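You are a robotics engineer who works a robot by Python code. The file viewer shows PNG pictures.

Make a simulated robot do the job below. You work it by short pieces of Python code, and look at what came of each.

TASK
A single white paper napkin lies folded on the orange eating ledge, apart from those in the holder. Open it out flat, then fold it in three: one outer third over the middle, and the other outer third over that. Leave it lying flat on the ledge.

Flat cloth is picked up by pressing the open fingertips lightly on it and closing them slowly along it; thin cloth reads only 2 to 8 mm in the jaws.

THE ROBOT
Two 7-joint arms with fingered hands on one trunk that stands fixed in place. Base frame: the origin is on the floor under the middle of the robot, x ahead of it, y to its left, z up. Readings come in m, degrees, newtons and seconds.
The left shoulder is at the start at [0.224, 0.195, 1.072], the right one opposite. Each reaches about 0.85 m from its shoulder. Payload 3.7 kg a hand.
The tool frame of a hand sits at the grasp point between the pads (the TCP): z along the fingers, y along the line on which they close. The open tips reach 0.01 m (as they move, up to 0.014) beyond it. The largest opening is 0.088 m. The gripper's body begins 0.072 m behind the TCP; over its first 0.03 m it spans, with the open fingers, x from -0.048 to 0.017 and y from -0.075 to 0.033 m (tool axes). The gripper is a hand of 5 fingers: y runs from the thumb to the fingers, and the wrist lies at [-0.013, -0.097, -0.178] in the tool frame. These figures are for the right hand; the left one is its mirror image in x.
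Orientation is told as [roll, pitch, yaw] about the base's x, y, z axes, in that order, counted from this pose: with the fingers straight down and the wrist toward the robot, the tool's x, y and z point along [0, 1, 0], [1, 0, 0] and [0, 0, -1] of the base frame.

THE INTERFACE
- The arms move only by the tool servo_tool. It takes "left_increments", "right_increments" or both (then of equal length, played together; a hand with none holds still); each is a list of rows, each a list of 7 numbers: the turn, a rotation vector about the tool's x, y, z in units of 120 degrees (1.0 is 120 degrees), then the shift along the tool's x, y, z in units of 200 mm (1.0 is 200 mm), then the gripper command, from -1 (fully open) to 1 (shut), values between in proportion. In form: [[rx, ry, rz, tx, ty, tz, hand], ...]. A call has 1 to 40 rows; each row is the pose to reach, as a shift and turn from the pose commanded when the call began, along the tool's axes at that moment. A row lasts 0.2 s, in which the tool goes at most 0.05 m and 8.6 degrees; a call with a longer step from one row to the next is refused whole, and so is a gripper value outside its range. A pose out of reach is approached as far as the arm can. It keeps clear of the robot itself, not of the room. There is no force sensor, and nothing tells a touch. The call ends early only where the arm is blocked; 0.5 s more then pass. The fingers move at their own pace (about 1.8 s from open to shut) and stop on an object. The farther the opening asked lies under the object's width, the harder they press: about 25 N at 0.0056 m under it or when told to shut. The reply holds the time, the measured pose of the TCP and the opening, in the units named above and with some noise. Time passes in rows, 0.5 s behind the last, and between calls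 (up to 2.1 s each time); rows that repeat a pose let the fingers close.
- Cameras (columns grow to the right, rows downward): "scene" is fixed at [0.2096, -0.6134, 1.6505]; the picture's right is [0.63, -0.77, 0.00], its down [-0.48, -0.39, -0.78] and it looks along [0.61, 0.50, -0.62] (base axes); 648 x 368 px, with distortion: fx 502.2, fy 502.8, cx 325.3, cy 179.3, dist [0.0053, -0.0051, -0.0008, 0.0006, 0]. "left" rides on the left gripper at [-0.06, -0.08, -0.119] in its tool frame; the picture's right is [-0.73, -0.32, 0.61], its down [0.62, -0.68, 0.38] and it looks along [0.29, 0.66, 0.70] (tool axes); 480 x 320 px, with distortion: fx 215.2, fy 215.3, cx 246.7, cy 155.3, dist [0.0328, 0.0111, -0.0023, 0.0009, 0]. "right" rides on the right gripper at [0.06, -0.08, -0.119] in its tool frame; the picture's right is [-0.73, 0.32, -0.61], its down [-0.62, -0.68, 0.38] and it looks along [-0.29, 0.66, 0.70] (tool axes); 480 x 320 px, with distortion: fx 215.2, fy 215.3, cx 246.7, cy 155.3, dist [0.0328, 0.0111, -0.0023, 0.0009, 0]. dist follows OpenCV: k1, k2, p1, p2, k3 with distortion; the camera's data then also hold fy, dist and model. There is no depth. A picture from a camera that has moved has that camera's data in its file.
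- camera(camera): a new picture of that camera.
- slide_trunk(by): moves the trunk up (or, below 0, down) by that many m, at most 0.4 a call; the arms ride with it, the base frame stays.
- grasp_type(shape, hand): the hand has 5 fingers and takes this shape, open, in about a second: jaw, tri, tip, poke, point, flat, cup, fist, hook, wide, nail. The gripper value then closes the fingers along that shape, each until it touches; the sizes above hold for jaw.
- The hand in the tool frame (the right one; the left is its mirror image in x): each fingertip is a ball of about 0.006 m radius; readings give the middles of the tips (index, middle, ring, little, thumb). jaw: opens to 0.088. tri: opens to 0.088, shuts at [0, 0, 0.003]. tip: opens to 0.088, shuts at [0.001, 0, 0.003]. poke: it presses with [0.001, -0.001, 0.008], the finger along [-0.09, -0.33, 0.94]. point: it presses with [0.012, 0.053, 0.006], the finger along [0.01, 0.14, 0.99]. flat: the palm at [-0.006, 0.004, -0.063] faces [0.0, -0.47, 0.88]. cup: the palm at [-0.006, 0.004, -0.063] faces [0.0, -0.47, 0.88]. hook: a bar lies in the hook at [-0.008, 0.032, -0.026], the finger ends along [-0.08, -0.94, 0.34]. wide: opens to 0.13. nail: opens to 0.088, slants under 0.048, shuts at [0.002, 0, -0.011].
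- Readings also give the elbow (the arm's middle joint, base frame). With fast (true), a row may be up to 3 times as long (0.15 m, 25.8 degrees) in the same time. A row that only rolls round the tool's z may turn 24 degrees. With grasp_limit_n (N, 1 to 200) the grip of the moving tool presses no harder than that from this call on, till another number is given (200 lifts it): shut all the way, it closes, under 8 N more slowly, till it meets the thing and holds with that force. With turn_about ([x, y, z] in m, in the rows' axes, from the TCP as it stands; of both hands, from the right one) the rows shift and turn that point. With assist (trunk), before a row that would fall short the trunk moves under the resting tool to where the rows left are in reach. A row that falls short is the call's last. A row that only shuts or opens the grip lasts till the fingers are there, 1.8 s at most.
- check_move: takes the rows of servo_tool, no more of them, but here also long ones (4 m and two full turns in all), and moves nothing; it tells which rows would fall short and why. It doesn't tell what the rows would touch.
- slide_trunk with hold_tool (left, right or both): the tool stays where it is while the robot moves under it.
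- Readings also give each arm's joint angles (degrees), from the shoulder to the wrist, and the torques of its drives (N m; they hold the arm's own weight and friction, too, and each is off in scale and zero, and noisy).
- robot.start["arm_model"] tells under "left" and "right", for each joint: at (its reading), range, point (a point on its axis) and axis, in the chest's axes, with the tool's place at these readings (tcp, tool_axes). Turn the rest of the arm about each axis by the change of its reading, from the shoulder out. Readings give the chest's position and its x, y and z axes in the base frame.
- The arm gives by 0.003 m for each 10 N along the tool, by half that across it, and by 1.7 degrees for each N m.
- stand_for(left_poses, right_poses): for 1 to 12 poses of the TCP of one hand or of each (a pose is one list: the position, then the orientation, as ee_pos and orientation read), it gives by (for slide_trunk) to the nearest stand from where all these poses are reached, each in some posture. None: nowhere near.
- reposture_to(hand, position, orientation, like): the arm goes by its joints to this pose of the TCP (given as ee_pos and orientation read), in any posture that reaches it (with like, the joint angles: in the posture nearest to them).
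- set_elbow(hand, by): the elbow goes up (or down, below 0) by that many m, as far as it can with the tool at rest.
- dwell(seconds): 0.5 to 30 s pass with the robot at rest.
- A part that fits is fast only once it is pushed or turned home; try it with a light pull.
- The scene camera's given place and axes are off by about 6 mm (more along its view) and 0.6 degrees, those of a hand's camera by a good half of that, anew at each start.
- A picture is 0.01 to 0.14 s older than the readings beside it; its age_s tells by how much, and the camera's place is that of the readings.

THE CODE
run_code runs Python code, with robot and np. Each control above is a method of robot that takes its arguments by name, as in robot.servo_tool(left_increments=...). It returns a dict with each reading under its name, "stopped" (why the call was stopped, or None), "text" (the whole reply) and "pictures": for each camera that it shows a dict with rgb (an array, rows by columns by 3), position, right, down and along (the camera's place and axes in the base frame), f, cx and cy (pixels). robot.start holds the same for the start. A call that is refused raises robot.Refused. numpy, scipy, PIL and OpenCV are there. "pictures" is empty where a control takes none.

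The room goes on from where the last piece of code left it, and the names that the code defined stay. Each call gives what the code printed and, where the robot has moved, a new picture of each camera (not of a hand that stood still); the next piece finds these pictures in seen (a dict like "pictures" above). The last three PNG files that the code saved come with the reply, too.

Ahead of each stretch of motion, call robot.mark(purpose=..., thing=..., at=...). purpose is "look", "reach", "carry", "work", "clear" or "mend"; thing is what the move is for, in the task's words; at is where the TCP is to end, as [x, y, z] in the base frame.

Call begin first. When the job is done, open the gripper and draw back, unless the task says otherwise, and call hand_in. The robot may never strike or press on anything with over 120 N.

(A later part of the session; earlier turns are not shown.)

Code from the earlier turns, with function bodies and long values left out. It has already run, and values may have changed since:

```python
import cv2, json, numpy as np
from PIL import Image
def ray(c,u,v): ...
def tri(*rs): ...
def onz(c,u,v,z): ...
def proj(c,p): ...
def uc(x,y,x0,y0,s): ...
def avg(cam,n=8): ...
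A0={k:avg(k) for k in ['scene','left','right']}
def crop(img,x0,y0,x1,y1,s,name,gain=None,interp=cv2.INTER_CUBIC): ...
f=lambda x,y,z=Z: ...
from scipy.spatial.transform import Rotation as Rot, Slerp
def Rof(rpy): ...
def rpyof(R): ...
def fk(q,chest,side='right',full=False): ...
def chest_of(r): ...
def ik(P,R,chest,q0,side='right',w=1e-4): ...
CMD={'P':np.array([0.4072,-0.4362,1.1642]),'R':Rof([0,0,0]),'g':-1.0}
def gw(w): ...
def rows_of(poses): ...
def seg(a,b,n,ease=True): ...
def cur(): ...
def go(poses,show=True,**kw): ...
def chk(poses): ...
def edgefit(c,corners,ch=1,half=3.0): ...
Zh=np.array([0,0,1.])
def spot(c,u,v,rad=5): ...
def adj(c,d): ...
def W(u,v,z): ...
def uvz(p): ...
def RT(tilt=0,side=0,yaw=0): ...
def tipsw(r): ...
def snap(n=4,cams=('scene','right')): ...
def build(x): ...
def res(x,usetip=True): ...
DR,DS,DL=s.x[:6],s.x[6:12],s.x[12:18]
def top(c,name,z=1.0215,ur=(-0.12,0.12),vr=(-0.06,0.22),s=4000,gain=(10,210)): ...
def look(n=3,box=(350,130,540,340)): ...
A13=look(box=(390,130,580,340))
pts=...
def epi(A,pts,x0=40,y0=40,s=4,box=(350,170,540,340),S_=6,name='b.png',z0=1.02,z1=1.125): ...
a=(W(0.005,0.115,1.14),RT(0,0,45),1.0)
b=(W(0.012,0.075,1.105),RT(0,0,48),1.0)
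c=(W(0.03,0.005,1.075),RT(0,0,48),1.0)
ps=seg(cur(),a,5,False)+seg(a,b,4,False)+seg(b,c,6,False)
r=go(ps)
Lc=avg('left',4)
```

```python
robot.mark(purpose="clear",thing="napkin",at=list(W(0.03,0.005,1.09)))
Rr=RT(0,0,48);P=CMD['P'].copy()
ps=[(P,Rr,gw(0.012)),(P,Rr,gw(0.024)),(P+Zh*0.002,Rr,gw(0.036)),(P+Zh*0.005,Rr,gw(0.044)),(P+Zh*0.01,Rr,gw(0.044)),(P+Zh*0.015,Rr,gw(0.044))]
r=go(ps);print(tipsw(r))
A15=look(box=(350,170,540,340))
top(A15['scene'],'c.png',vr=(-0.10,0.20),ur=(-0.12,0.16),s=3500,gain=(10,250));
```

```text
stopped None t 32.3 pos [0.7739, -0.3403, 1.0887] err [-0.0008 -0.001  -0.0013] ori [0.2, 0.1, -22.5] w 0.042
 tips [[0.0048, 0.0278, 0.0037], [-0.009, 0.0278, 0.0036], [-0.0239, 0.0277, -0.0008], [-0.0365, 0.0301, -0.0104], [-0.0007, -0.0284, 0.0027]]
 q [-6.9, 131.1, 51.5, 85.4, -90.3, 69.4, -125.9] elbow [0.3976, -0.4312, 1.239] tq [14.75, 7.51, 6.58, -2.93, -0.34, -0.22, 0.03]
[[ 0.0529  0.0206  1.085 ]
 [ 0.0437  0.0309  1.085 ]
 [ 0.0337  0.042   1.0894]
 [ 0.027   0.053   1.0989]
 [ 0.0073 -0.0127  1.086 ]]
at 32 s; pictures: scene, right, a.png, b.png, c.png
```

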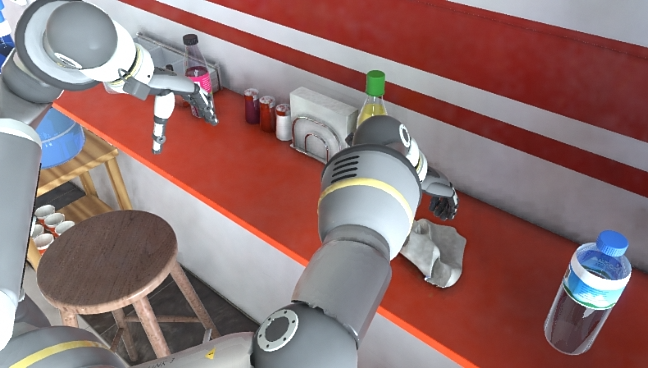

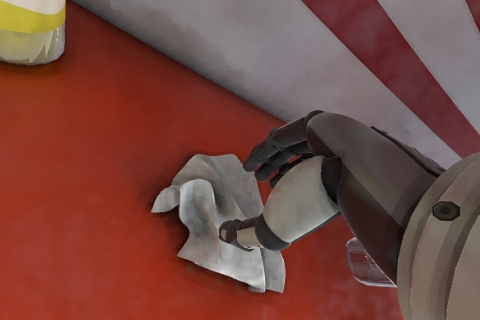

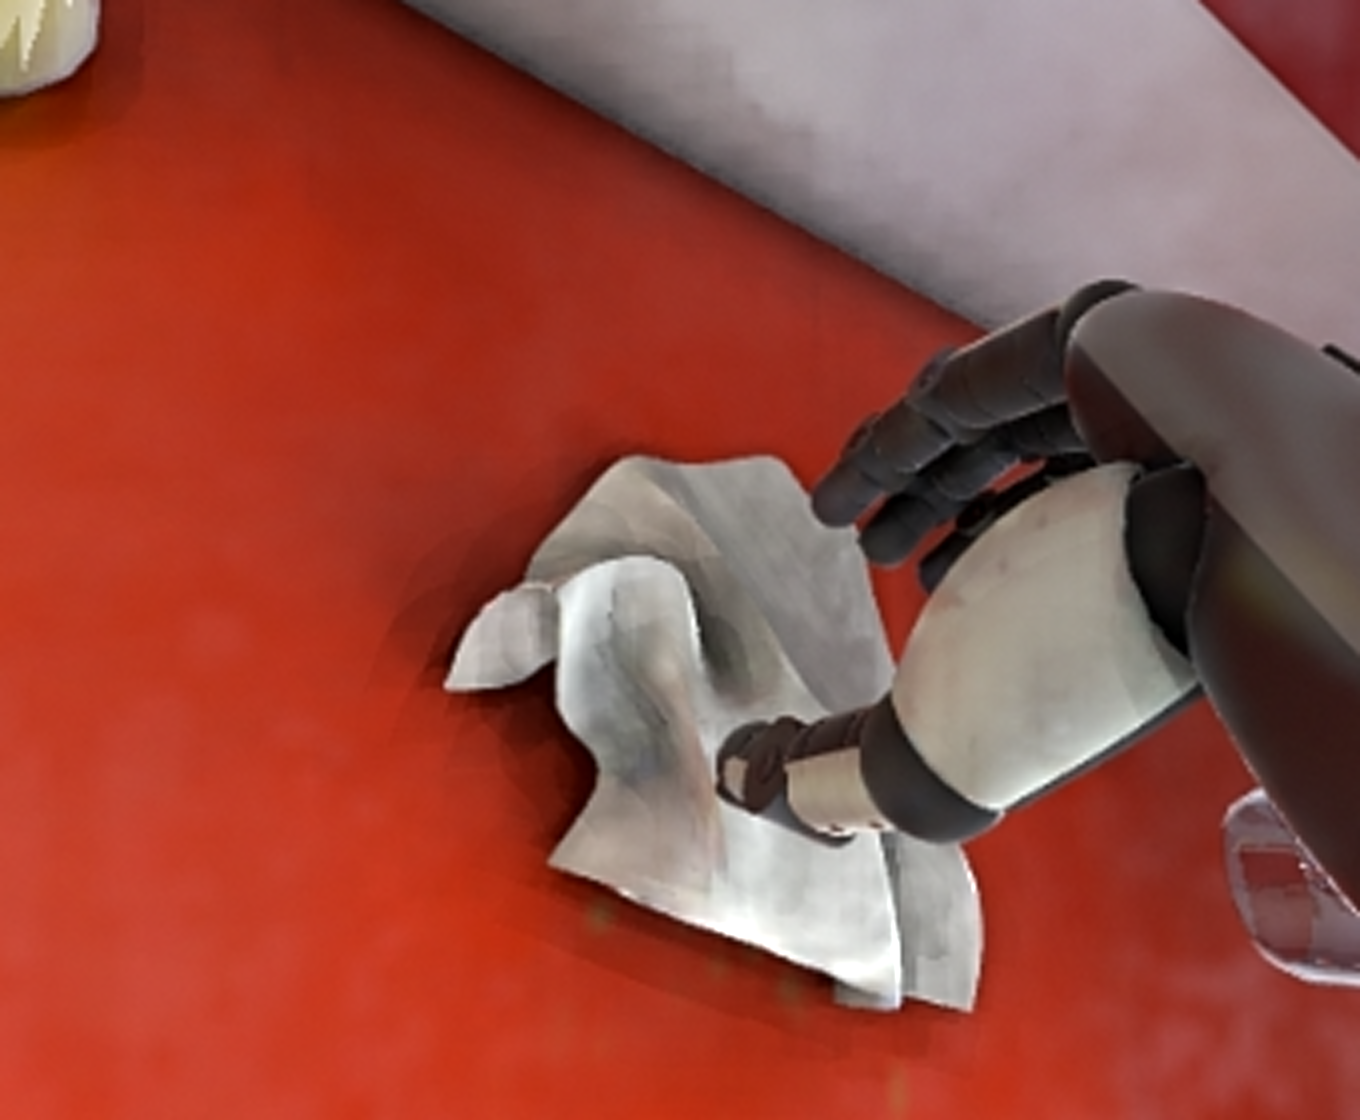

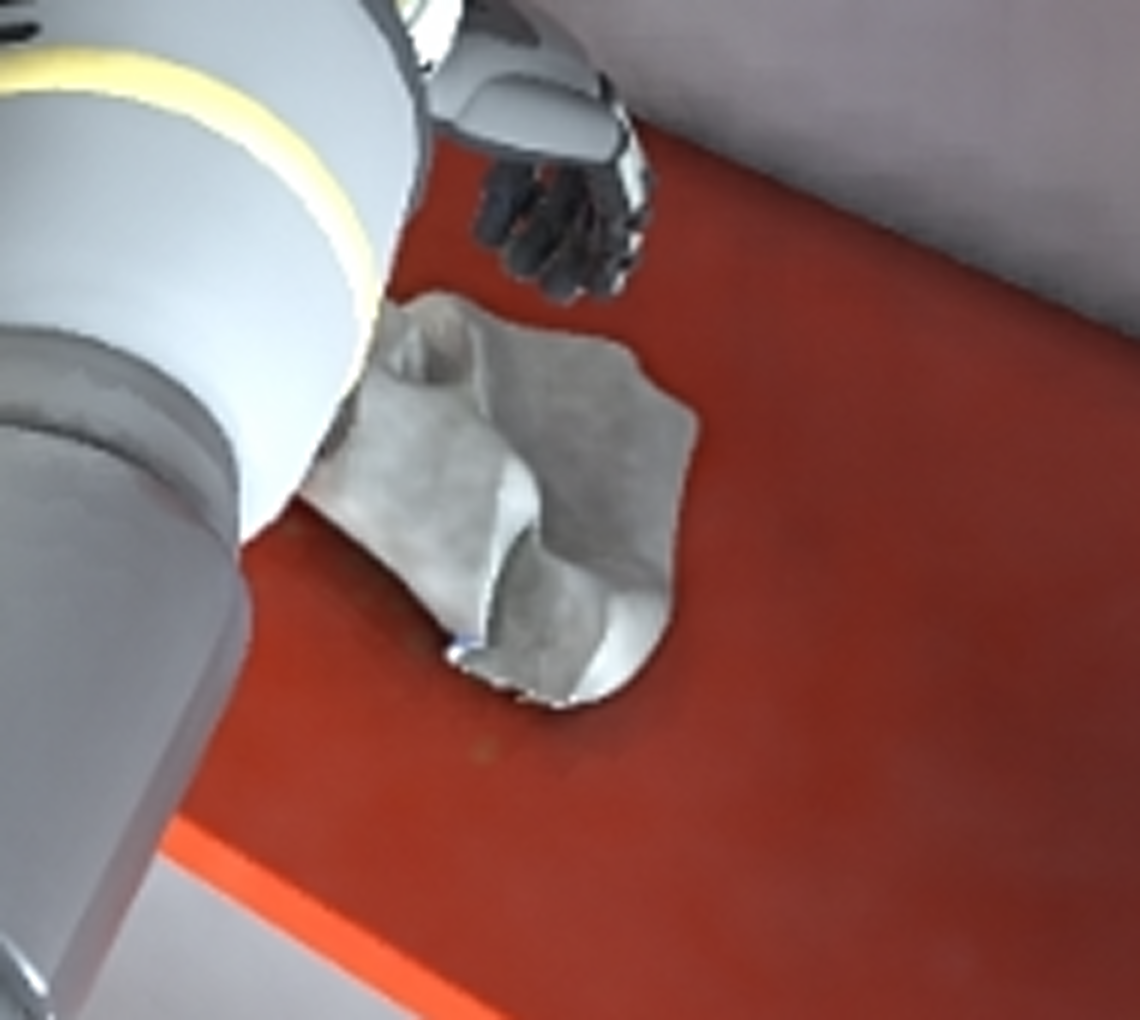

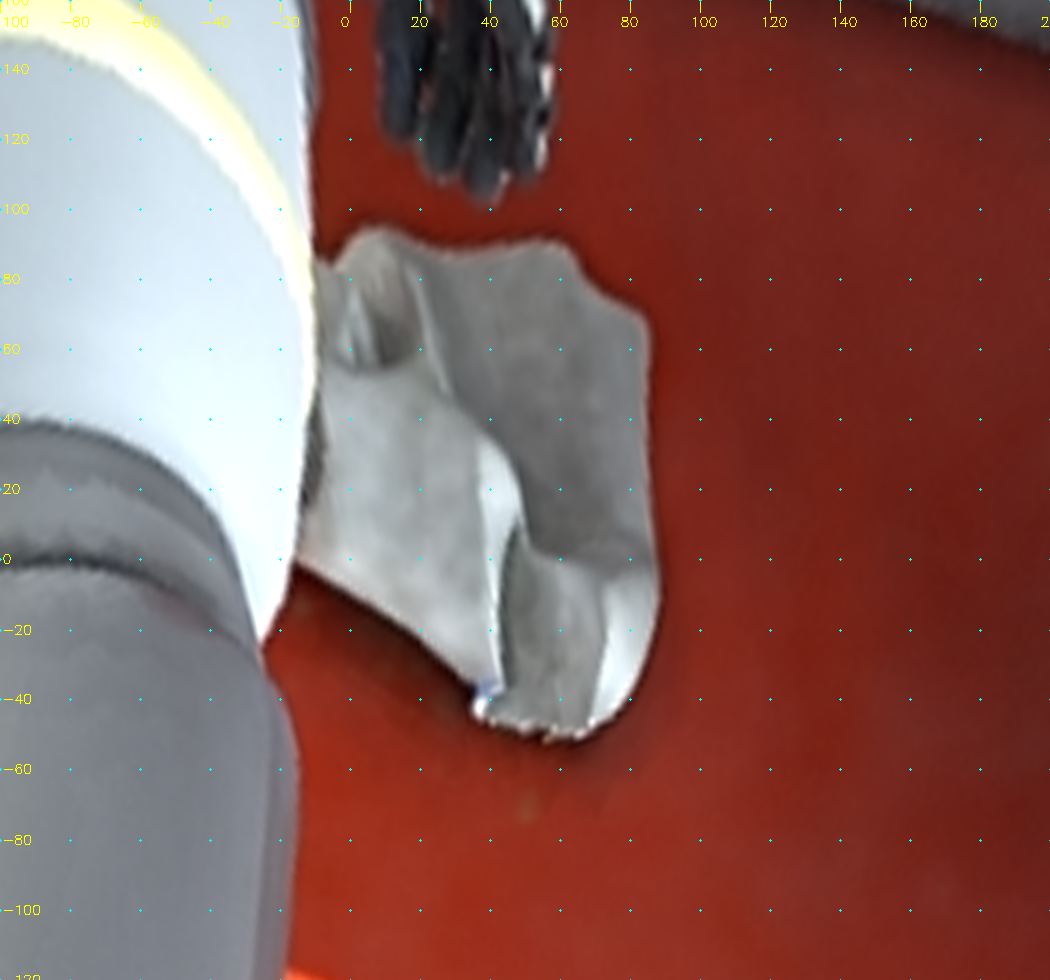

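```python
r=robot.dwell(seconds=1.0)
A16=snap(6,cams=('scene','right','left'))
crop(A16['right']['raw'],140,140,300,305,8,'a.png',(10,230))
crop(A16['scene']['raw'],390,205,480,300,12,'b.png',(30,250))
crop(A16['left']['raw'],360,0,480,60,10,'c.png',(10,200))
```

```text
at 33 s; pictures: scene, a.png, b.png, c.png
```

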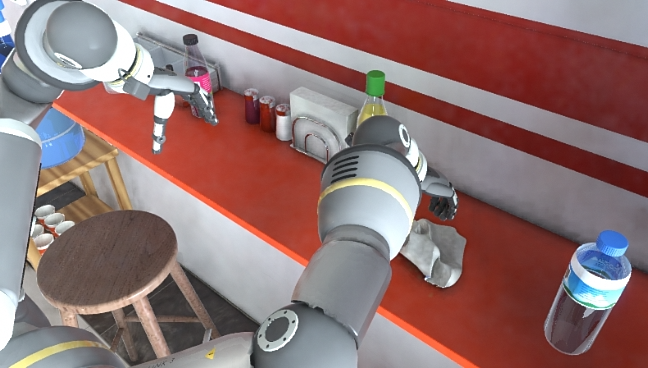

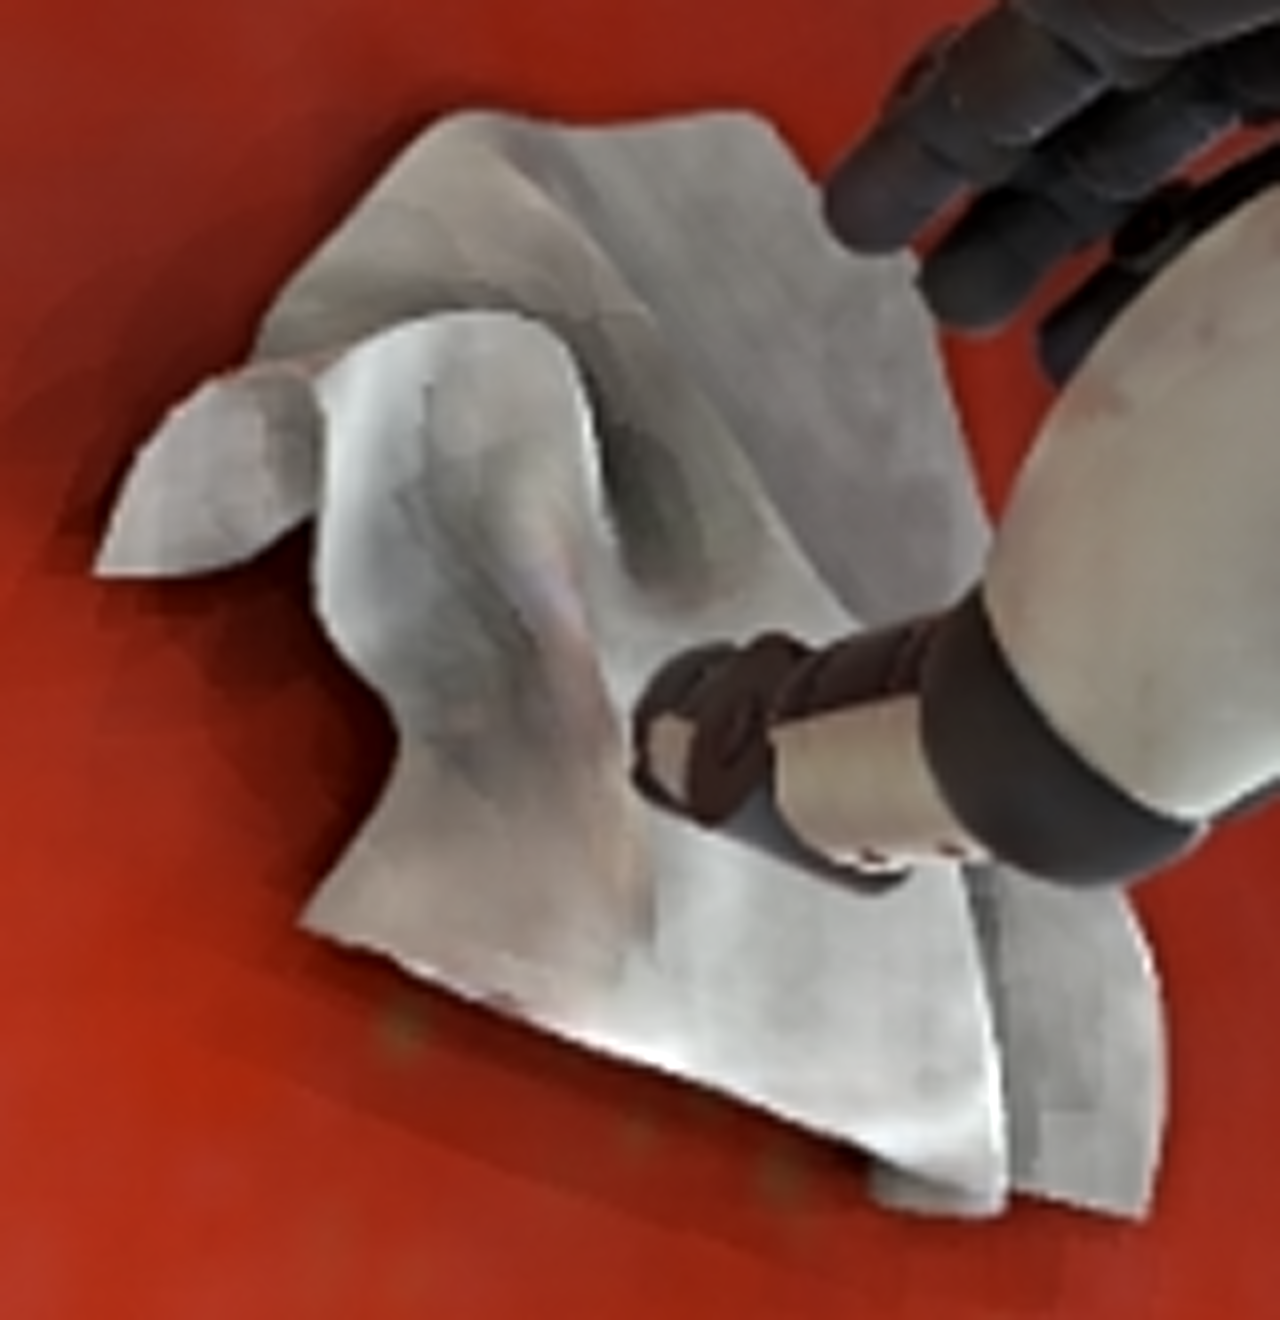

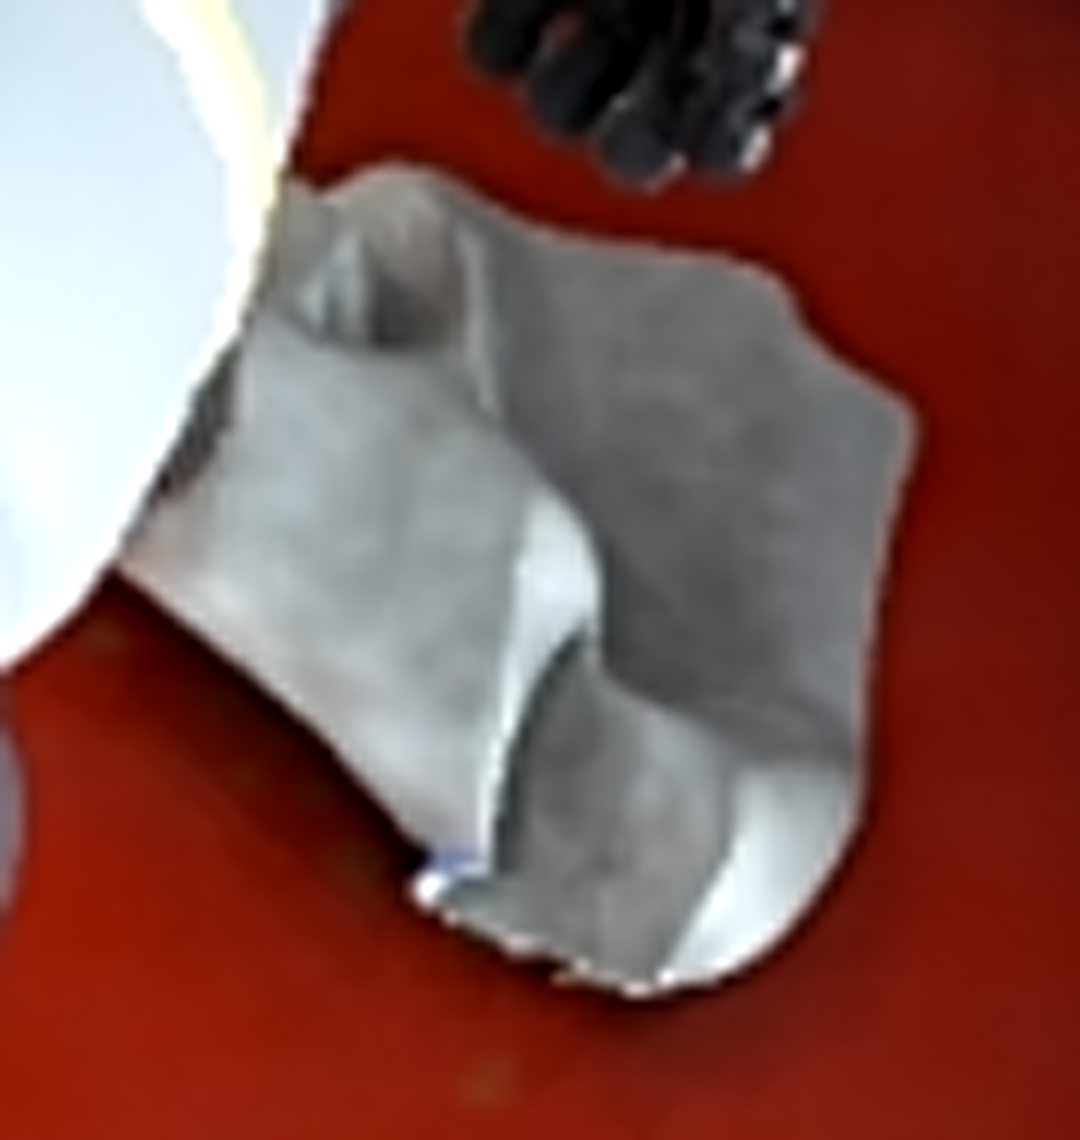

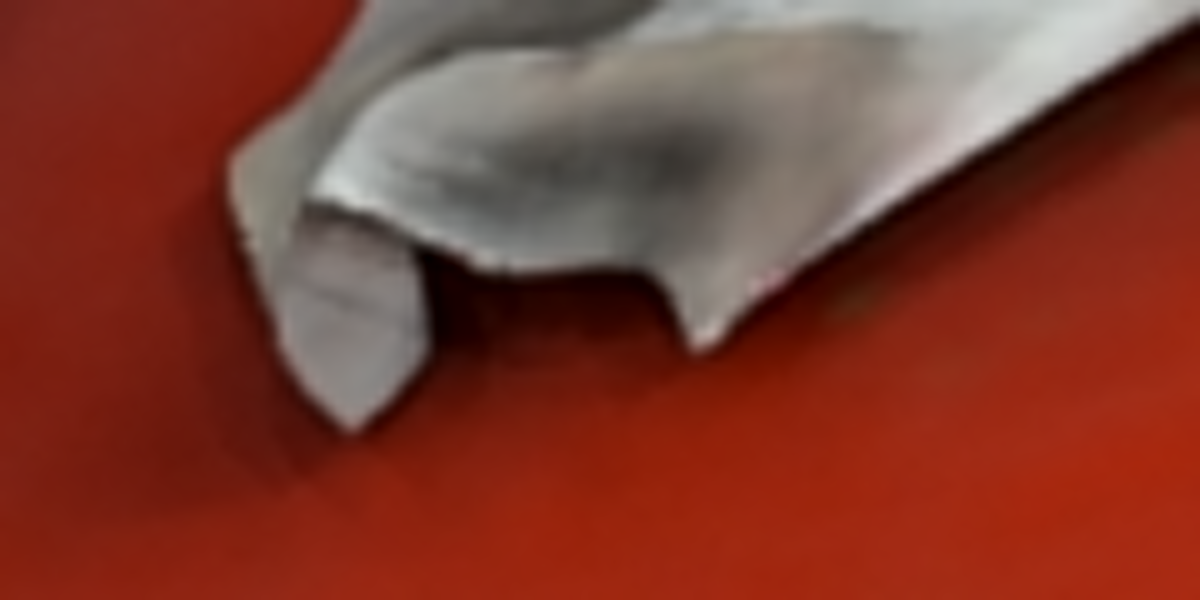

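```python
rr=lambda x,y: ray(A16['right'],*uc(x,y,140,140,8))
ss=lambda x,y: ray(A16['scene'],*uc(x,y,390,205,12))
ll=lambda x,y: ray(A16['left'],*uc(x,y,360,0,10))
for n,rs_ in {'At':[rr(93,577),ll(352,437)],'Dt':[rr(298,925),ll(705,357)],'A':[rr(917,262),ss(918,415)],'k1':[rr(755,112),ss(765,270)],'B':[rr(480,112),ss(400,163)],'C':[rr(1000,1213),ss(420,880)],'nr':[rr(1147,1218),ss(650,992)],'hoodedge':[rr(318,385),ll(312,197)],'e':[rr(320,605),ll(500,275)],'e2':[rr(398,730),ll(650,270)],'hood':[rr(470,313),ll(480,52)]}.items():
    p,e=tri(*rs_);print(n,p,uvz(p),e)
def topb(c,name,z=1.0215,xr=(0.60,0.92),yr=(-0.50,-0.18),s=3500,gain=(10,230)):
    xs=np.arange(xr[1],xr[0],-1/s);ys=np.arange(yr[1],yr[0],-1/s)
    yy,xx=np.meshgrid(ys,xs);P=np.stack([xx,yy,xx*0+z],-1)
    px=proj(c,P.reshape(-1,3)).reshape(*xx.shape,2).astype(np.float32)
    im=cv2.remap(c['raw'].astype(np.float32),px[...,0],px[...,1],cv2.INTER_CUBIC)
    q=(P-c['position']);dep=q@c['along'];im[dep<0.45*np.linalg.norm(q,axis=-1)]=0
    im=np.ascontiguousarray(np.clip((im-gain[0])*255/(gain[1]-gain[0]),0,255).astype(np.uint8))
    for y in np.arange(np.ceil(yr[0]/.02)*.02,yr[1],.02):
        X=int((yr[1]-y)*s);cv2.putText(im,'%d'%round(y*1000),(X-20,14),0,.45,(255,255,0),1)
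        for x in np.arange(np.ceil(xr[0]/.02)*.02,xr[1],.02): cv2.circle(im,(X,int((xr[1]-x)*s)),1,(0,255,255),-1)
    for x in np.arange(np.ceil(xr[0]/.02)*.02,xr[1],.02):
        cv2.putText(im,'%d'%round(x*1000),(2,int((xr[1]-x)*s)+4),0,.45,(255,255,0),1)
    if name: Image.fromarray(im).save(name)
    return im
topb(A16['right'],'a.png');topb(A16['scene'],'b.png')
def RB(yaw,tilt=0,side=0): return Rof([0,0,yaw])@Rot.from_euler('x',tilt,degrees=True).as_matrix()@Rot.from_euler('y',side,degrees=True).as_matrix()
for P in ([0.79,-0.29,1.03],[0.74,-0.325,1.03],[0.81,-0.24,1.03],[0.78,-0.22,1.03],[0.68,-0.24,1.2]):
    print(P,[(y,t,robot.stand_for(left_poses=[list(P)+list(rpyof(RB(y,t)))])['text']) for y in (-45,) for t in (0,-10,-20,-30)])
```

```text
At [ 0.7661 -0.2948  1.0238] [ 0.0366 -0.0399  1.0238] [0.0006, 0.0006]
Dt [ 0.7362 -0.3234  1.0206] [-0.0011 -0.0228  1.0206] [0.0009, 0.0009]
A [ 0.8346 -0.4029  1.0229] [0.0655 0.0848 1.0229] [0.0009, 0.0009]
k1 [ 0.8493 -0.3715  1.0223] [0.0898 0.06   1.0223] [0.0001, 0.0001]
B [ 0.8258 -0.3232  1.0332] [0.0836 0.0068 1.0332] [0.0012, 0.0012]
C [ 0.7088 -0.3987  1.0374] [-0.0518  0.0393  1.0374] [0.0037, 0.0037]
nr [ 0.7104 -0.4283  1.034 ] [-0.0601  0.0678  1.034 ] [0.0002, 0.0002]
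hoodedge [ 0.7776 -0.3019  1.0596] [ 0.0451 -0.0294  1.0596] [0.0008, 0.0008]
e [ 0.7645 -0.3163  1.0327] [ 0.028  -0.02    1.0327] [0.0018, 0.0018]
e2 [ 0.7559 -0.3315  1.0206] [ 0.0148 -0.0086  1.0206] [0.0014, 0.0014]
hood [ 0.7907 -0.3275  1.0483] [ 0.049  -0.0008  1.0483] [0.0083, 0.0083]
[0.79, -0.29, 1.03] [(-45, 0, 'by: None'), (-45, -10, 'by: None'), (-45, -20, 'by: -0.1'), (-45, -30, 'by: -0.1')]
[0.74, -0.325, 1.03] [(-45, 0, 'by: None'), (-45, -10, 'by: None'), (-45, -20, 'by: 0.0'), (-45, -30, 'by: 0.0')]
[0.81, -0.24, 1.03] [(-45, 0, 'by: None'), (-45, -10, 'by: -0.1'), (-45, -20, 'by: -0.1'), (-45, -30, 'by: -0.1')]
[0.78, -0.22, 1.03] [(-45, 0, 'by: -0.1'), (-45, -10, 'by: -0.1'), (-45, -20, 'by: -0.1'), (-45, -30, 'by: -0.1')]
[0.68, -0.24, 1.2] [(-45, 0, 'by: None'), (-45, -10, 'by: 0.0'), (-45, -20, 'by: 0.0'), (-45, -30, 'by: 0.0')]
at 33 s; pictures: scene, a.png, b.png
```

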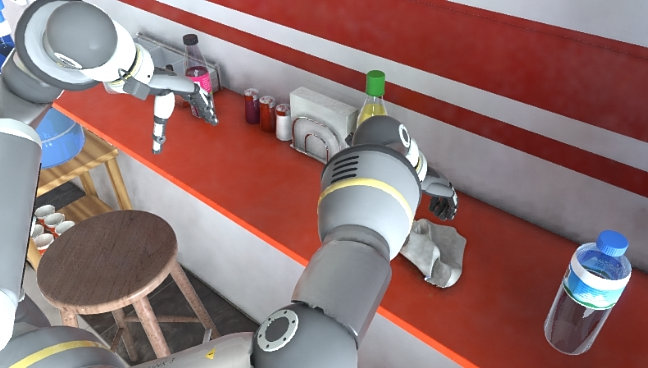

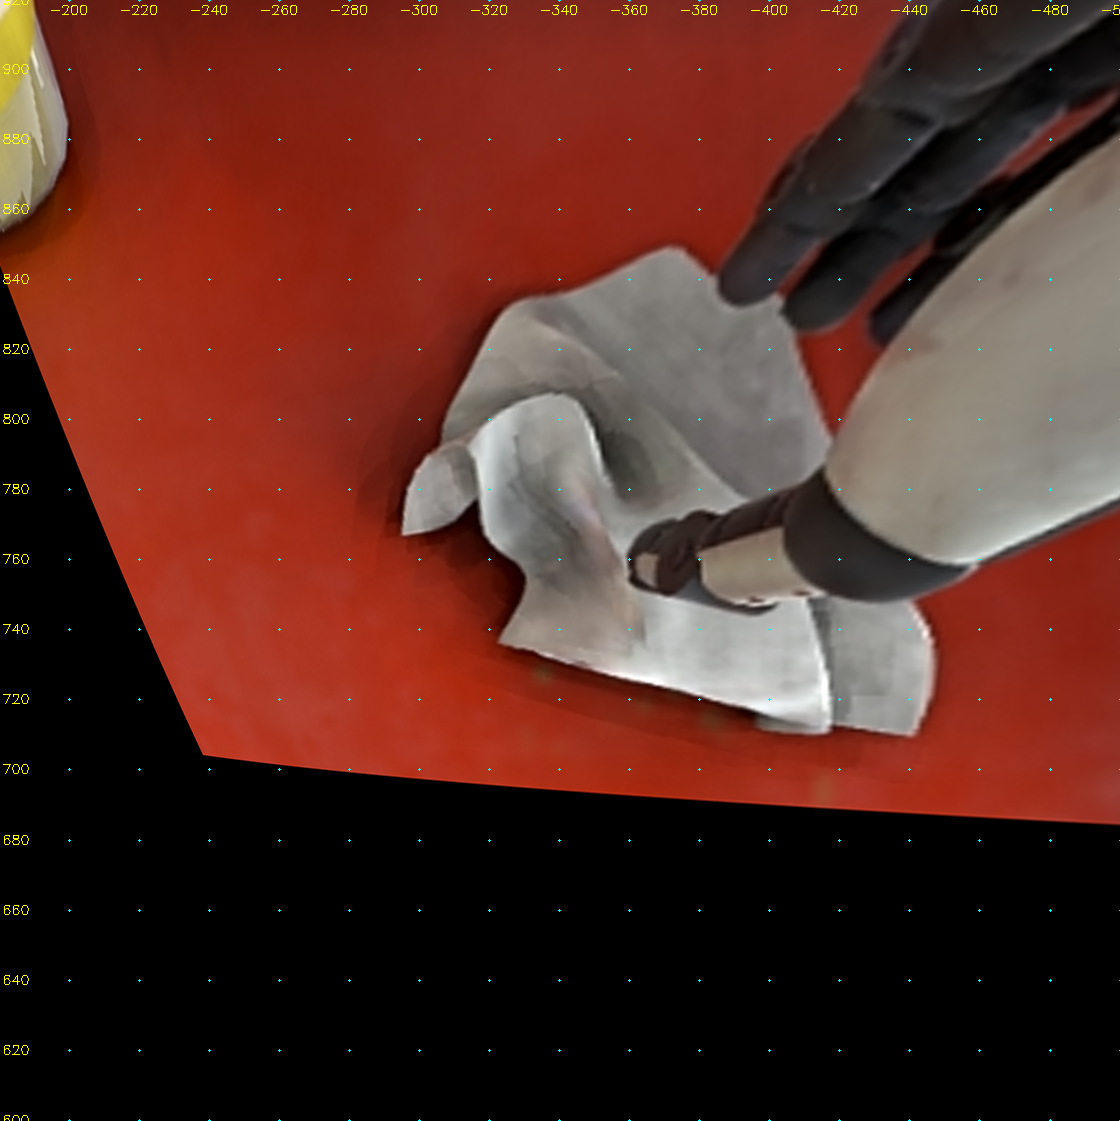

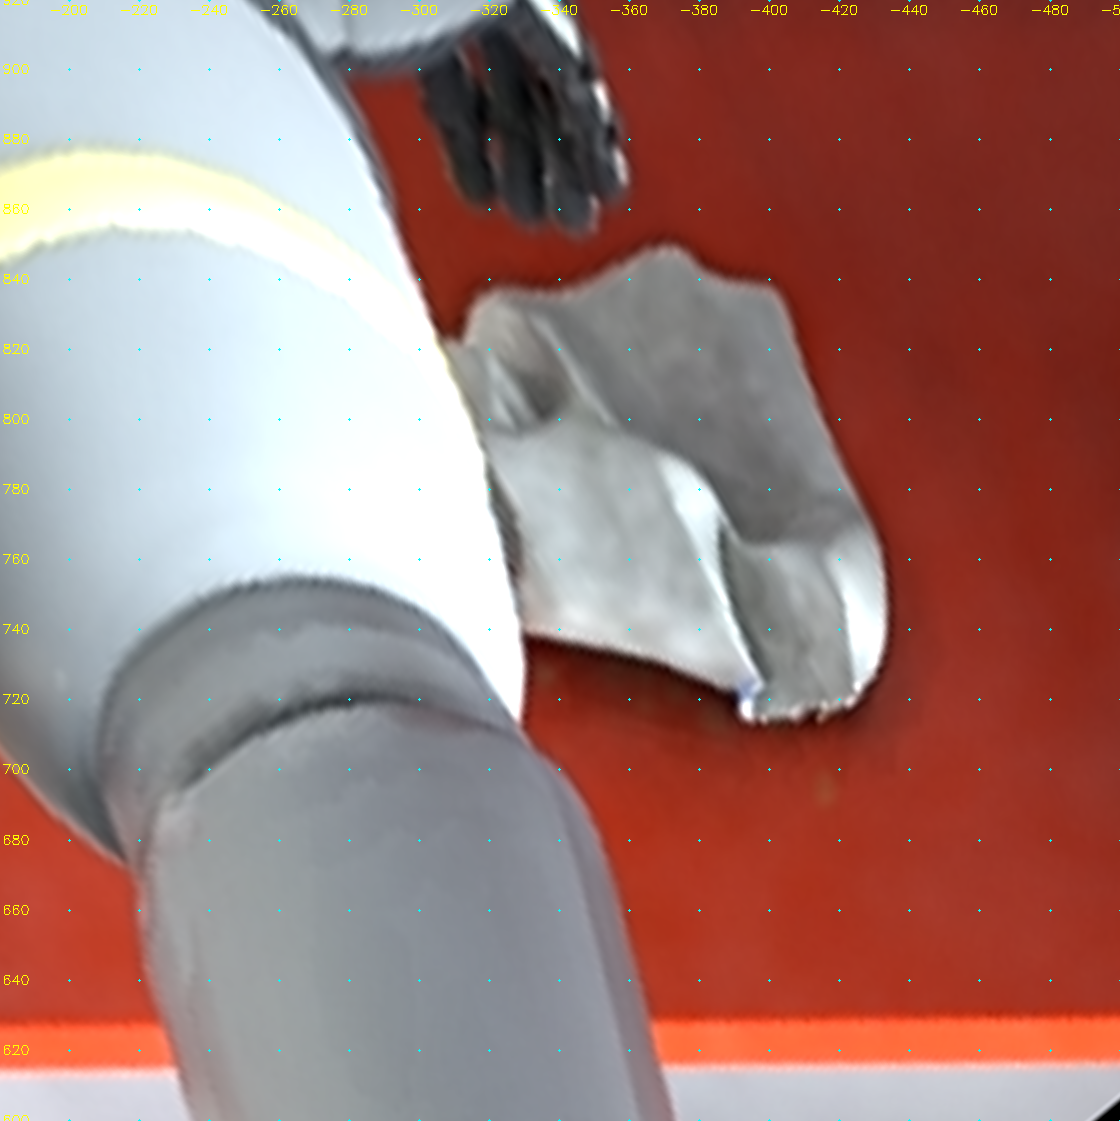

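```python
ch=chest_of(r)
qL=np.array(r['left_joint angles']);qR=np.array(r['right_joint angles'])
print(r['left_ee_pos'],qL,qR,ch)
shL=fk(qL,ch,'left',True)[2][1];print(shL)
for yaw,tilt in ((-20,0),(-40,0),(-40,-15)):
    print('yaw',yaw,tilt)
    for x in (0.66,0.72,0.79):
        row=[]
        for y in (-0.05,-0.12,-0.18,-0.24,-0.30):
            q,e=ik(np.array([x,y,1.03]),RB(yaw,tilt),ch,qL,'left',w=3e-4)
            row.append('%s e%.3f q4=%d'%(y,e,q[3]))
        print('  ',x,row)
sc=adj(A0['scene'],DS)
f=lambda x,y,z=1.02: onz(sc,*uc(x,y,0,0,2.5),z)
print('holder',f(724,366),f(860,430),'lemon front',f(915,460),f(890,440),f(965,440),'shakers',f(705,352),f(630,310))
print('front',f(140,258),f(700,603),f(1195,912))
```

```text
[0.562, -0.052, 1.2335] [159.2  11.1 -64.3  94.9 -91.6 115.2 -97.4] [  -6.9  131.1   51.4   85.4  -90.3   69.4 -125.8] (array([ 0.2047, -0.0006,  1.0868]), array([[ 0.8111,  0.    ,  0.5849],
       [ 0.    ,  1.    ,  0.    ],
       [-0.5849,  0.    ,  0.8111]]))
[0.2209 0.1944 1.0751]
yaw -20 0
   0.66 ['-0.05 e0.000 q4=107', '-0.12 e0.000 q4=98', '-0.18 e0.000 q4=88', '-0.24 e0.000 q4=75', '-0.3 e0.000 q4=59']
   0.72 ['-0.05 e0.000 q4=95', '-0.12 e0.000 q4=85', '-0.18 e0.000 q4=75', '-0.24 e0.000 q4=60', '-0.3 e0.010 q4=47']
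   0.79 ['-0.05 e0.000 q4=76', '-0.12 e0.000 q4=66', '-0.18 e0.000 q4=53', '-0.24 e0.001 q4=31', '-0.3 e0.035 q4=37']
yaw -40 0
   0.66 ['-0.05 e0.000 q4=106', '-0.12 e0.000 q4=98', '-0.18 e0.000 q4=89', '-0.24 e0.000 q4=77', '-0.3 e0.000 q4=62']
   0.72 ['-0.05 e0.000 q4=92', '-0.12 e0.000 q4=84', '-0.18 e0.000 q4=75', '-0.24 e0.000 q4=61', '-0.3 e0.000 q4=41']
   0.79 ['-0.05 e0.000 q4=73', '-0.12 e0.000 q4=64', '-0.18 e0.000 q4=51', '-0.24 e0.000 q4=29', '-0.3 e0.029 q4=32']
yaw -40 -15
   0.66 ['-0.05 e0.000 q4=117', '-0.12 e0.000 q4=110', '-0.18 e0.000 q4=102', '-0.24 e0.000 q4=91', '-0.3 e0.000 q4=79']
   0.72 ['-0.05 e0.000 q4=105', '-0.12 e0.000 q4=98', '-0.18 e0.000 q4=89', '-0.24 e0.000 q4=79', '-0.3 e0.000 q4=65']
   0.79 ['-0.05 e0.000 q4=87', '-0.12 e0.000 q4=80', '-0.18 e0.000 q4=71', '-0.24 e0.000 q4=59', '-0.3 e0.000 q4=39']
holder [0.8513 0.0247 1.02  ] [ 0.8546 -0.1221  1.02  ] lemon front [ 0.8517 -0.1791  1.02  ] [ 0.8595 -0.1487  1.02  ] [ 0.8975 -0.1952  1.02  ] shakers [0.8565 0.0523 1.02  ] [0.8625 0.1532 1.02  ]
front [0.6232 0.5964 1.02  ] [ 0.6317 -0.1562  1.02  ] [ 0.6335 -0.5251  1.02  ]
at 33 s; pictures: none, as the robot has not moved
```

```python
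def match(rayA,poly,rayf):
    poly=np.array(poly,float);best=None
    for i in range(len(poly)-1):
        for s_ in np.linspace(0,1,25):
            p=poly[i]*(1-s_)+poly[i+1]*s_;P,e=tri(rayA,rayf(*p))
            if best is None or e[0]<best[0]:best=(e[0],P,p)
    return best
Epoly=[(352,437),(285,360),(277,300),(295,240),(312,197)];Fpoly=[(352,437),(430,352),(428,300),(418,250)]
for p in [(120,505),(150,450),(190,400),(225,378),(280,372)]: print('E',match(rr(*p),Epoly,ll))
for p in [(160,577),(230,565),(275,540),(315,515)]: print('F',match(rr(*p),Fpoly,ll))
Bpoly=[(272,295),(245,230),(228,170),(260,125),(300,95),(360,10)]
for p in [(252,355),(265,315),(320,260),(400,170)]: print('back',match(rr(*p),Bpoly,ll))
Npoly=[(705,357),(800,265),(1000,135),(1190,25)]
for p in [(400,965),(500,1003),(600,1040),(750,1100)]: print('near',match(rr(*p),Npoly,ll))
crop(A16['right']['raw'],145,170,205,230,18,'a.png',(10,200))
```

```text
E (0.0, array([ 0.7691, -0.2911,  1.0407]), array([296.1667, 372.8333]))
E (0.0003, array([ 0.7756, -0.2935,  1.0378]), array([285., 360.]))
E (0.0004, array([ 0.7847, -0.299 ,  1.0281]), array([285., 360.]))
E (0.0, array([ 0.7918, -0.3045,  1.0182]), array([290.5833, 366.4167]))
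E (0.0, array([ 0.7834, -0.3017,  1.0462]), array([288.25, 262.5 ]))
F (0.0, array([ 0.7676, -0.3009,  1.0231]), array([378.    , 408.6667]))
F (0.0, array([ 0.7705, -0.3083,  1.0213]), array([410.5 , 373.25]))
F (0.0001, array([ 0.7753, -0.3142,  1.0166]), array([426.75  , 355.5417]))
F (0.0, array([ 0.7783, -0.3173,  1.0188]), array([428.9167, 323.8333]))
back (0.0, array([ 0.7862, -0.3001,  1.0414]), array([269.75  , 289.5833]))
back (0.0005, array([ 0.7837, -0.2961,  1.0578]), array([245., 230.]))
back (0.0003, array([ 0.7964, -0.3041,  1.0454]), array([245., 230.]))
back (0.0003, array([ 0.8237, -0.3208,  1.0187]), array([245., 230.]))
near (0.0, array([ 0.7329, -0.3313,  1.027 ]), array([776.25, 288.  ]))
near (0.0001, array([ 0.7298, -0.3414,  1.0297]), array([875.  , 216.25]))
near (0.0, array([ 0.7268, -0.353 ,  1.0306]), array([991.6667, 140.4167]))
near (0.0006, array([ 0.7218, -0.3718,  1.0303]), array([1190.,   25.]))
at 33 s; pictures: a.png
```

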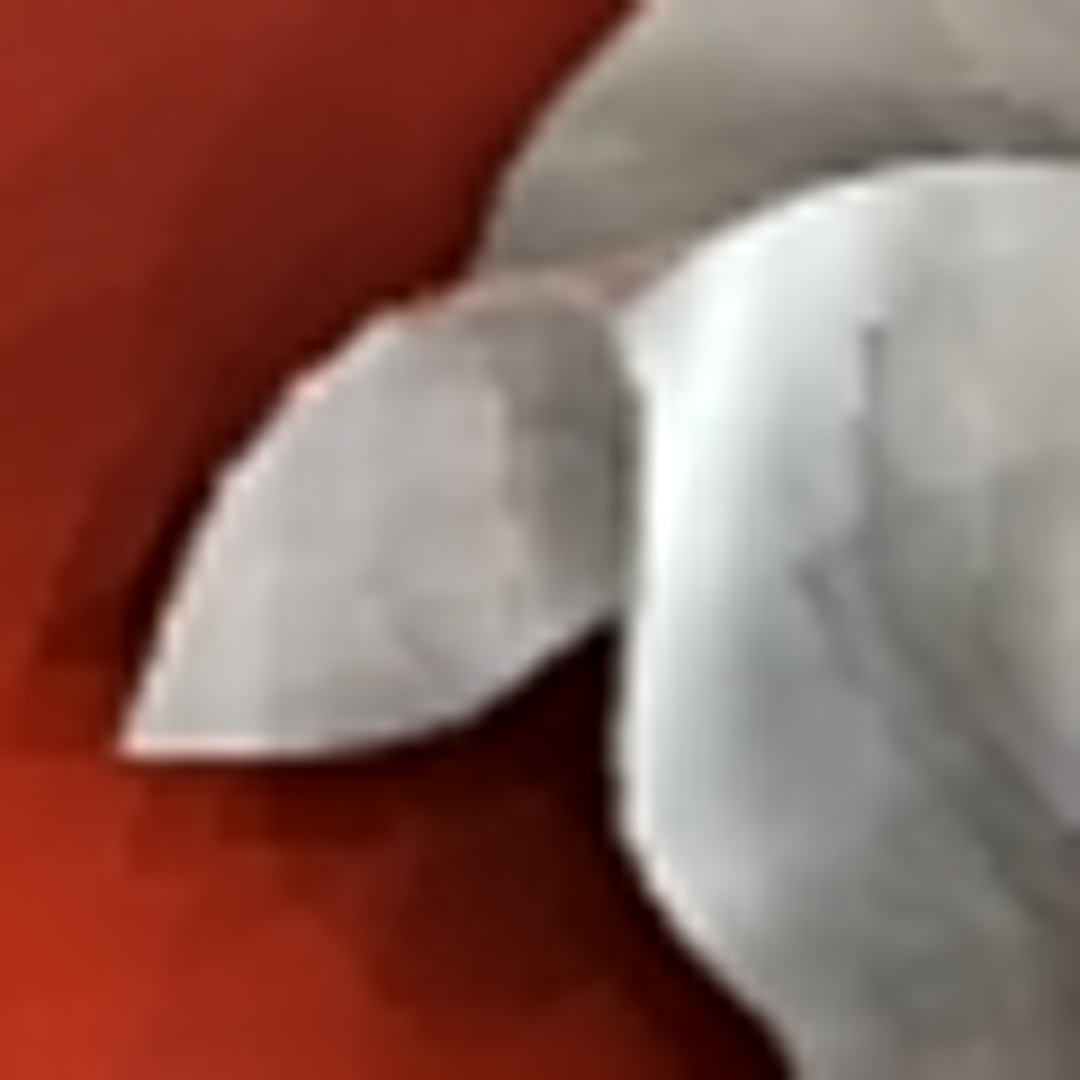

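```python
robot.mark(purpose="reach",thing="free corner of the napkin",at=[0.771,-0.298,1.030])
r=robot.grasp_type(shape='tip',hand='right');CMD['g']=-1.0
print(r['right_fingertips'],r['right_width'])
Rp=RB(20,0,-20)
Pp=np.array([0.771,-0.298,1.030])
h=(Pp-Rp[:,2]*0.035,Rp,gw(0.028))
m=(np.array([0.772,-0.305,1.088]),RB(5,0,-12),gw(0.05))
ps=seg(cur(),m,5,False)+seg(m,h,4)
print(chk(ps+[(Pp,Rp,0)]))
```

```text
[[-0.0002, 0.0488, 0.0014], [-0.0076, -0.003, -0.0367], [-0.0209, -0.0062, -0.0452], [-0.0311, -0.0076, -0.048], [0.0001, -0.0504, 0.001]] 0.0772
every row is in reach
right fingertips at the last pose, as now bent (base frame): [[0.818, -0.282, 1.027], [0.767, -0.295, 1.066], [0.768, -0.304, 1.079], [0.769, -0.313, 1.085], [0.725, -0.316, 1.028]]
at 34 s; pictures: scene, right
```

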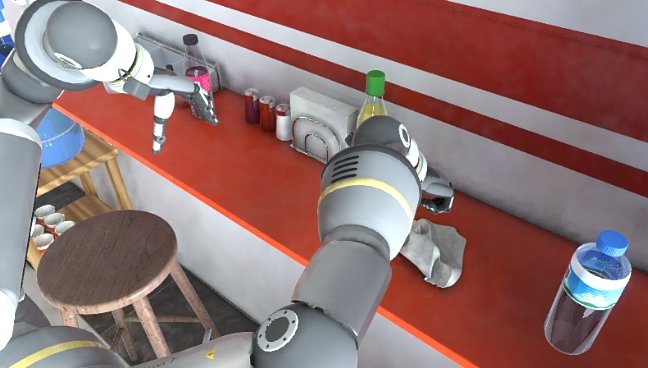

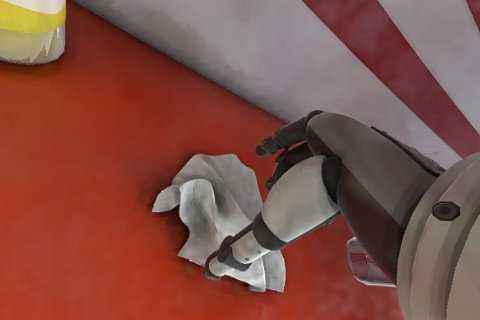

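```python
h=(Pp-Rp[:,2]*0.035,Rp,gw(0.028))
m=(np.array([0.769,-0.298,1.085]),RB(8,0,-14),gw(0.045))
r=go(seg(cur(),m,5,False)+seg(m,h,3))
def tipsb(r,side='right'):
    return (np.array(r[side+'_ee_pos'])+np.array(r[side+'_fingertips'])@Rof(r[side+'_orientation']).T)[[0,4]]
print(tipsb(r))
A17=snap(4,cams=('scene','right','left'))
crop(A17['right']['raw'],170,110,330,280,7,'a.png',(10,220))
crop(A17['left']['raw'],340,0,480,80,9,'c.png',(10,200))
```

```text
stopped None t 38.4 pos [0.7668, -0.2864, 1.0606] err [-0.0001  0.0004 -0.0023] ori [-19.9, 0.0, 19.8] w 0.0296
 tips [[0.0013, 0.0162, 0.0022], [-0.0064, -0.0031, -0.04], [-0.0205, -0.0057, -0.0461], [-0.0302, -0.0075, -0.0522], [0.0011, -0.0191, 0.002]]
 q [-9.5, 129.4, 54.7, 96.4, -93.9, 59.5, -160.8] elbow [0.3976, -0.4362, 1.2266] tq [13.23, 6.58, 7.31, -3.18, -0.21, -0.43, 0.04]
[[ 0.7819 -0.2805  1.0581]
 [ 0.7487 -0.2925  1.0583]]
at 38 s; pictures: scene, right, a.png, c.png
```

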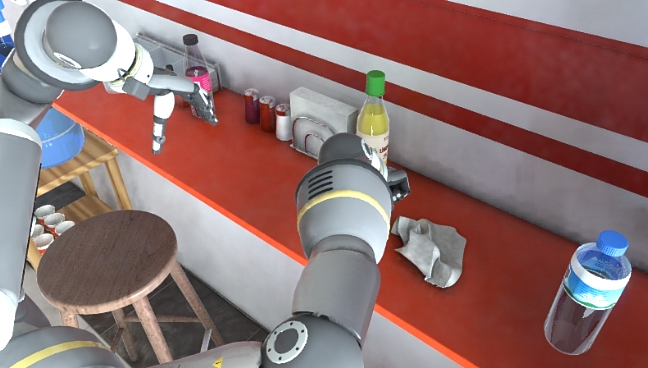

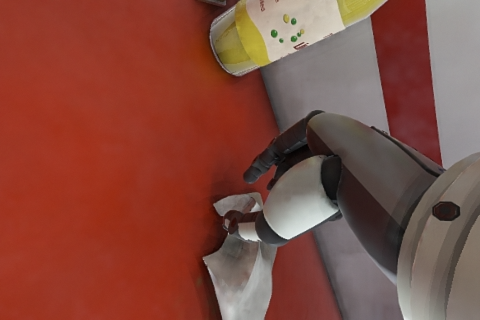

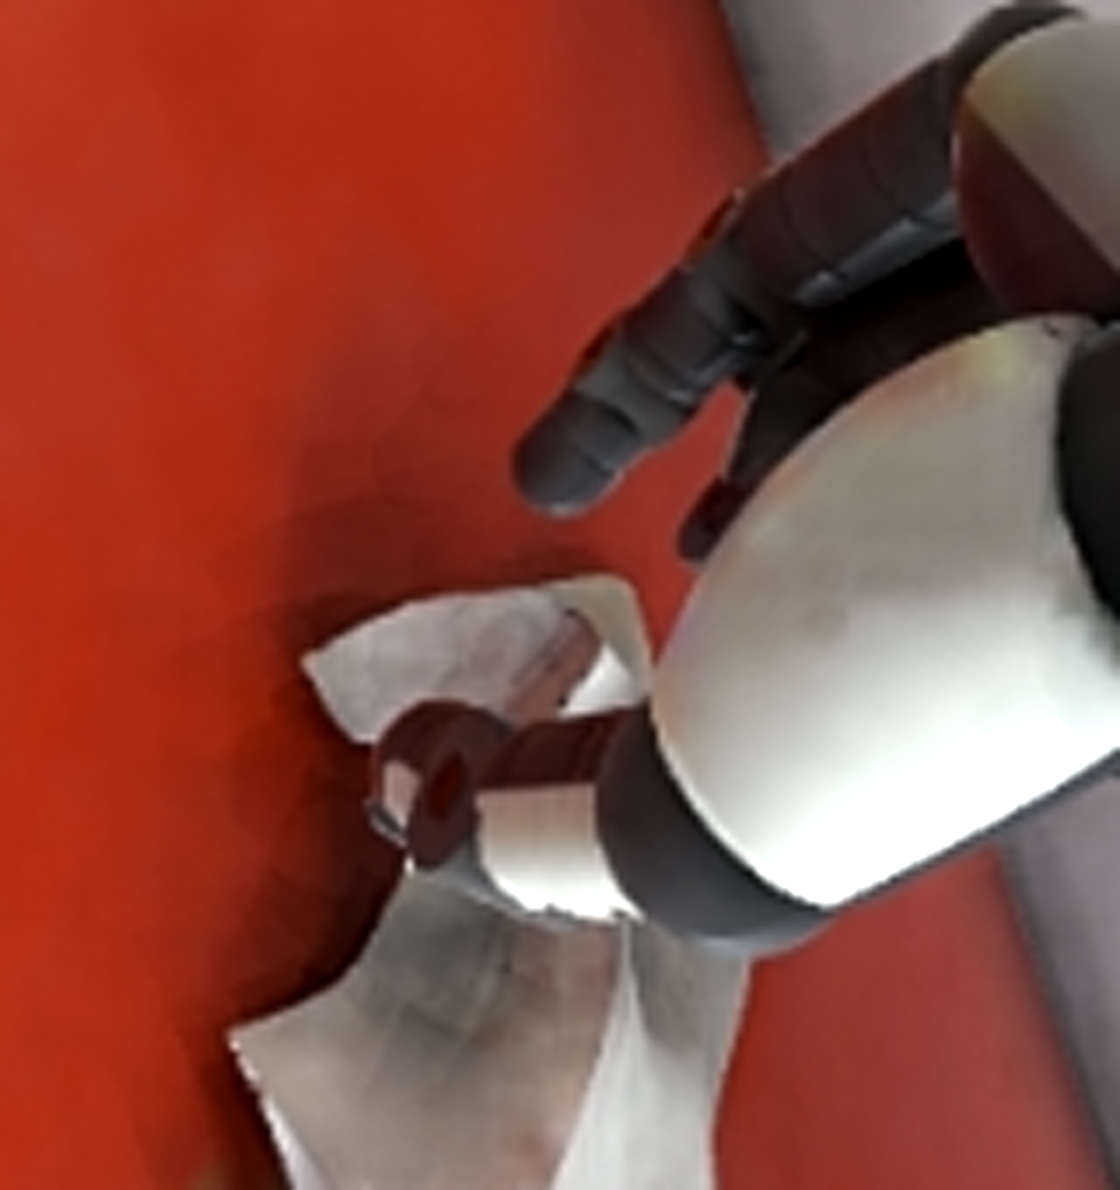

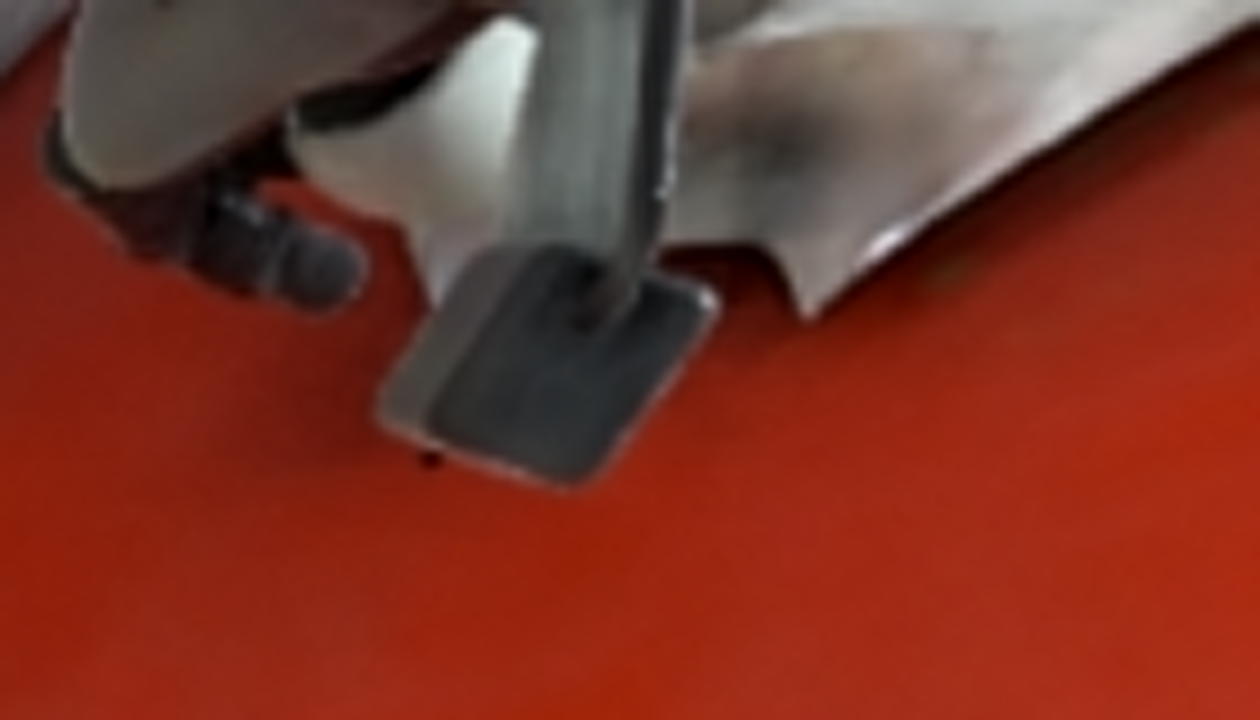

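```python
r2_=lambda x,y: ray(A17['right'],*uc(x,y,170,110,7))
print('T',tri(rr(93,577),r2_(300,660)),'Dt',tri(rr(298,925),r2_(228,1035)))
Ep=[(300,660),(350,628),(410,603),(480,590),(550,592),(590,620),(605,645)]
for p in [(120,505),(150,450),(190,400),(225,378),(280,372)]: print('E',match(rr(*p),Ep,r2_))
print(tri(rr(230,565),r2_(352,738)))
crop(A17['scene']['raw'],380,195,480,300,10,'b.png',(30,250))
```

```text
T (array([ 0.7668, -0.2944,  1.0222]), [0.0002, 0.0002]) Dt (array([ 0.7364, -0.322 ,  1.0215]), [0.0002, 0.0002])
E (0.0, array([ 0.7743, -0.2955,  1.0223]), array([339.5833, 634.6667]))
E (0.0, array([ 0.7804, -0.297 ,  1.0231]), array([375.    , 617.5833]))
E (0.0, array([ 0.789 , -0.3017,  1.0163]), array([385.    , 613.4167]))
E (0.0, array([ 0.7995, -0.3104,  0.9974]), array([347.9167, 629.3333]))
E (0.0, array([ 0.7797, -0.2986,  1.056 ]), array([590.625 , 621.0417]))
(array([ 0.7706, -0.3084,  1.0208]), [0.0, 0.0])
at 38 s; pictures: b.png
```

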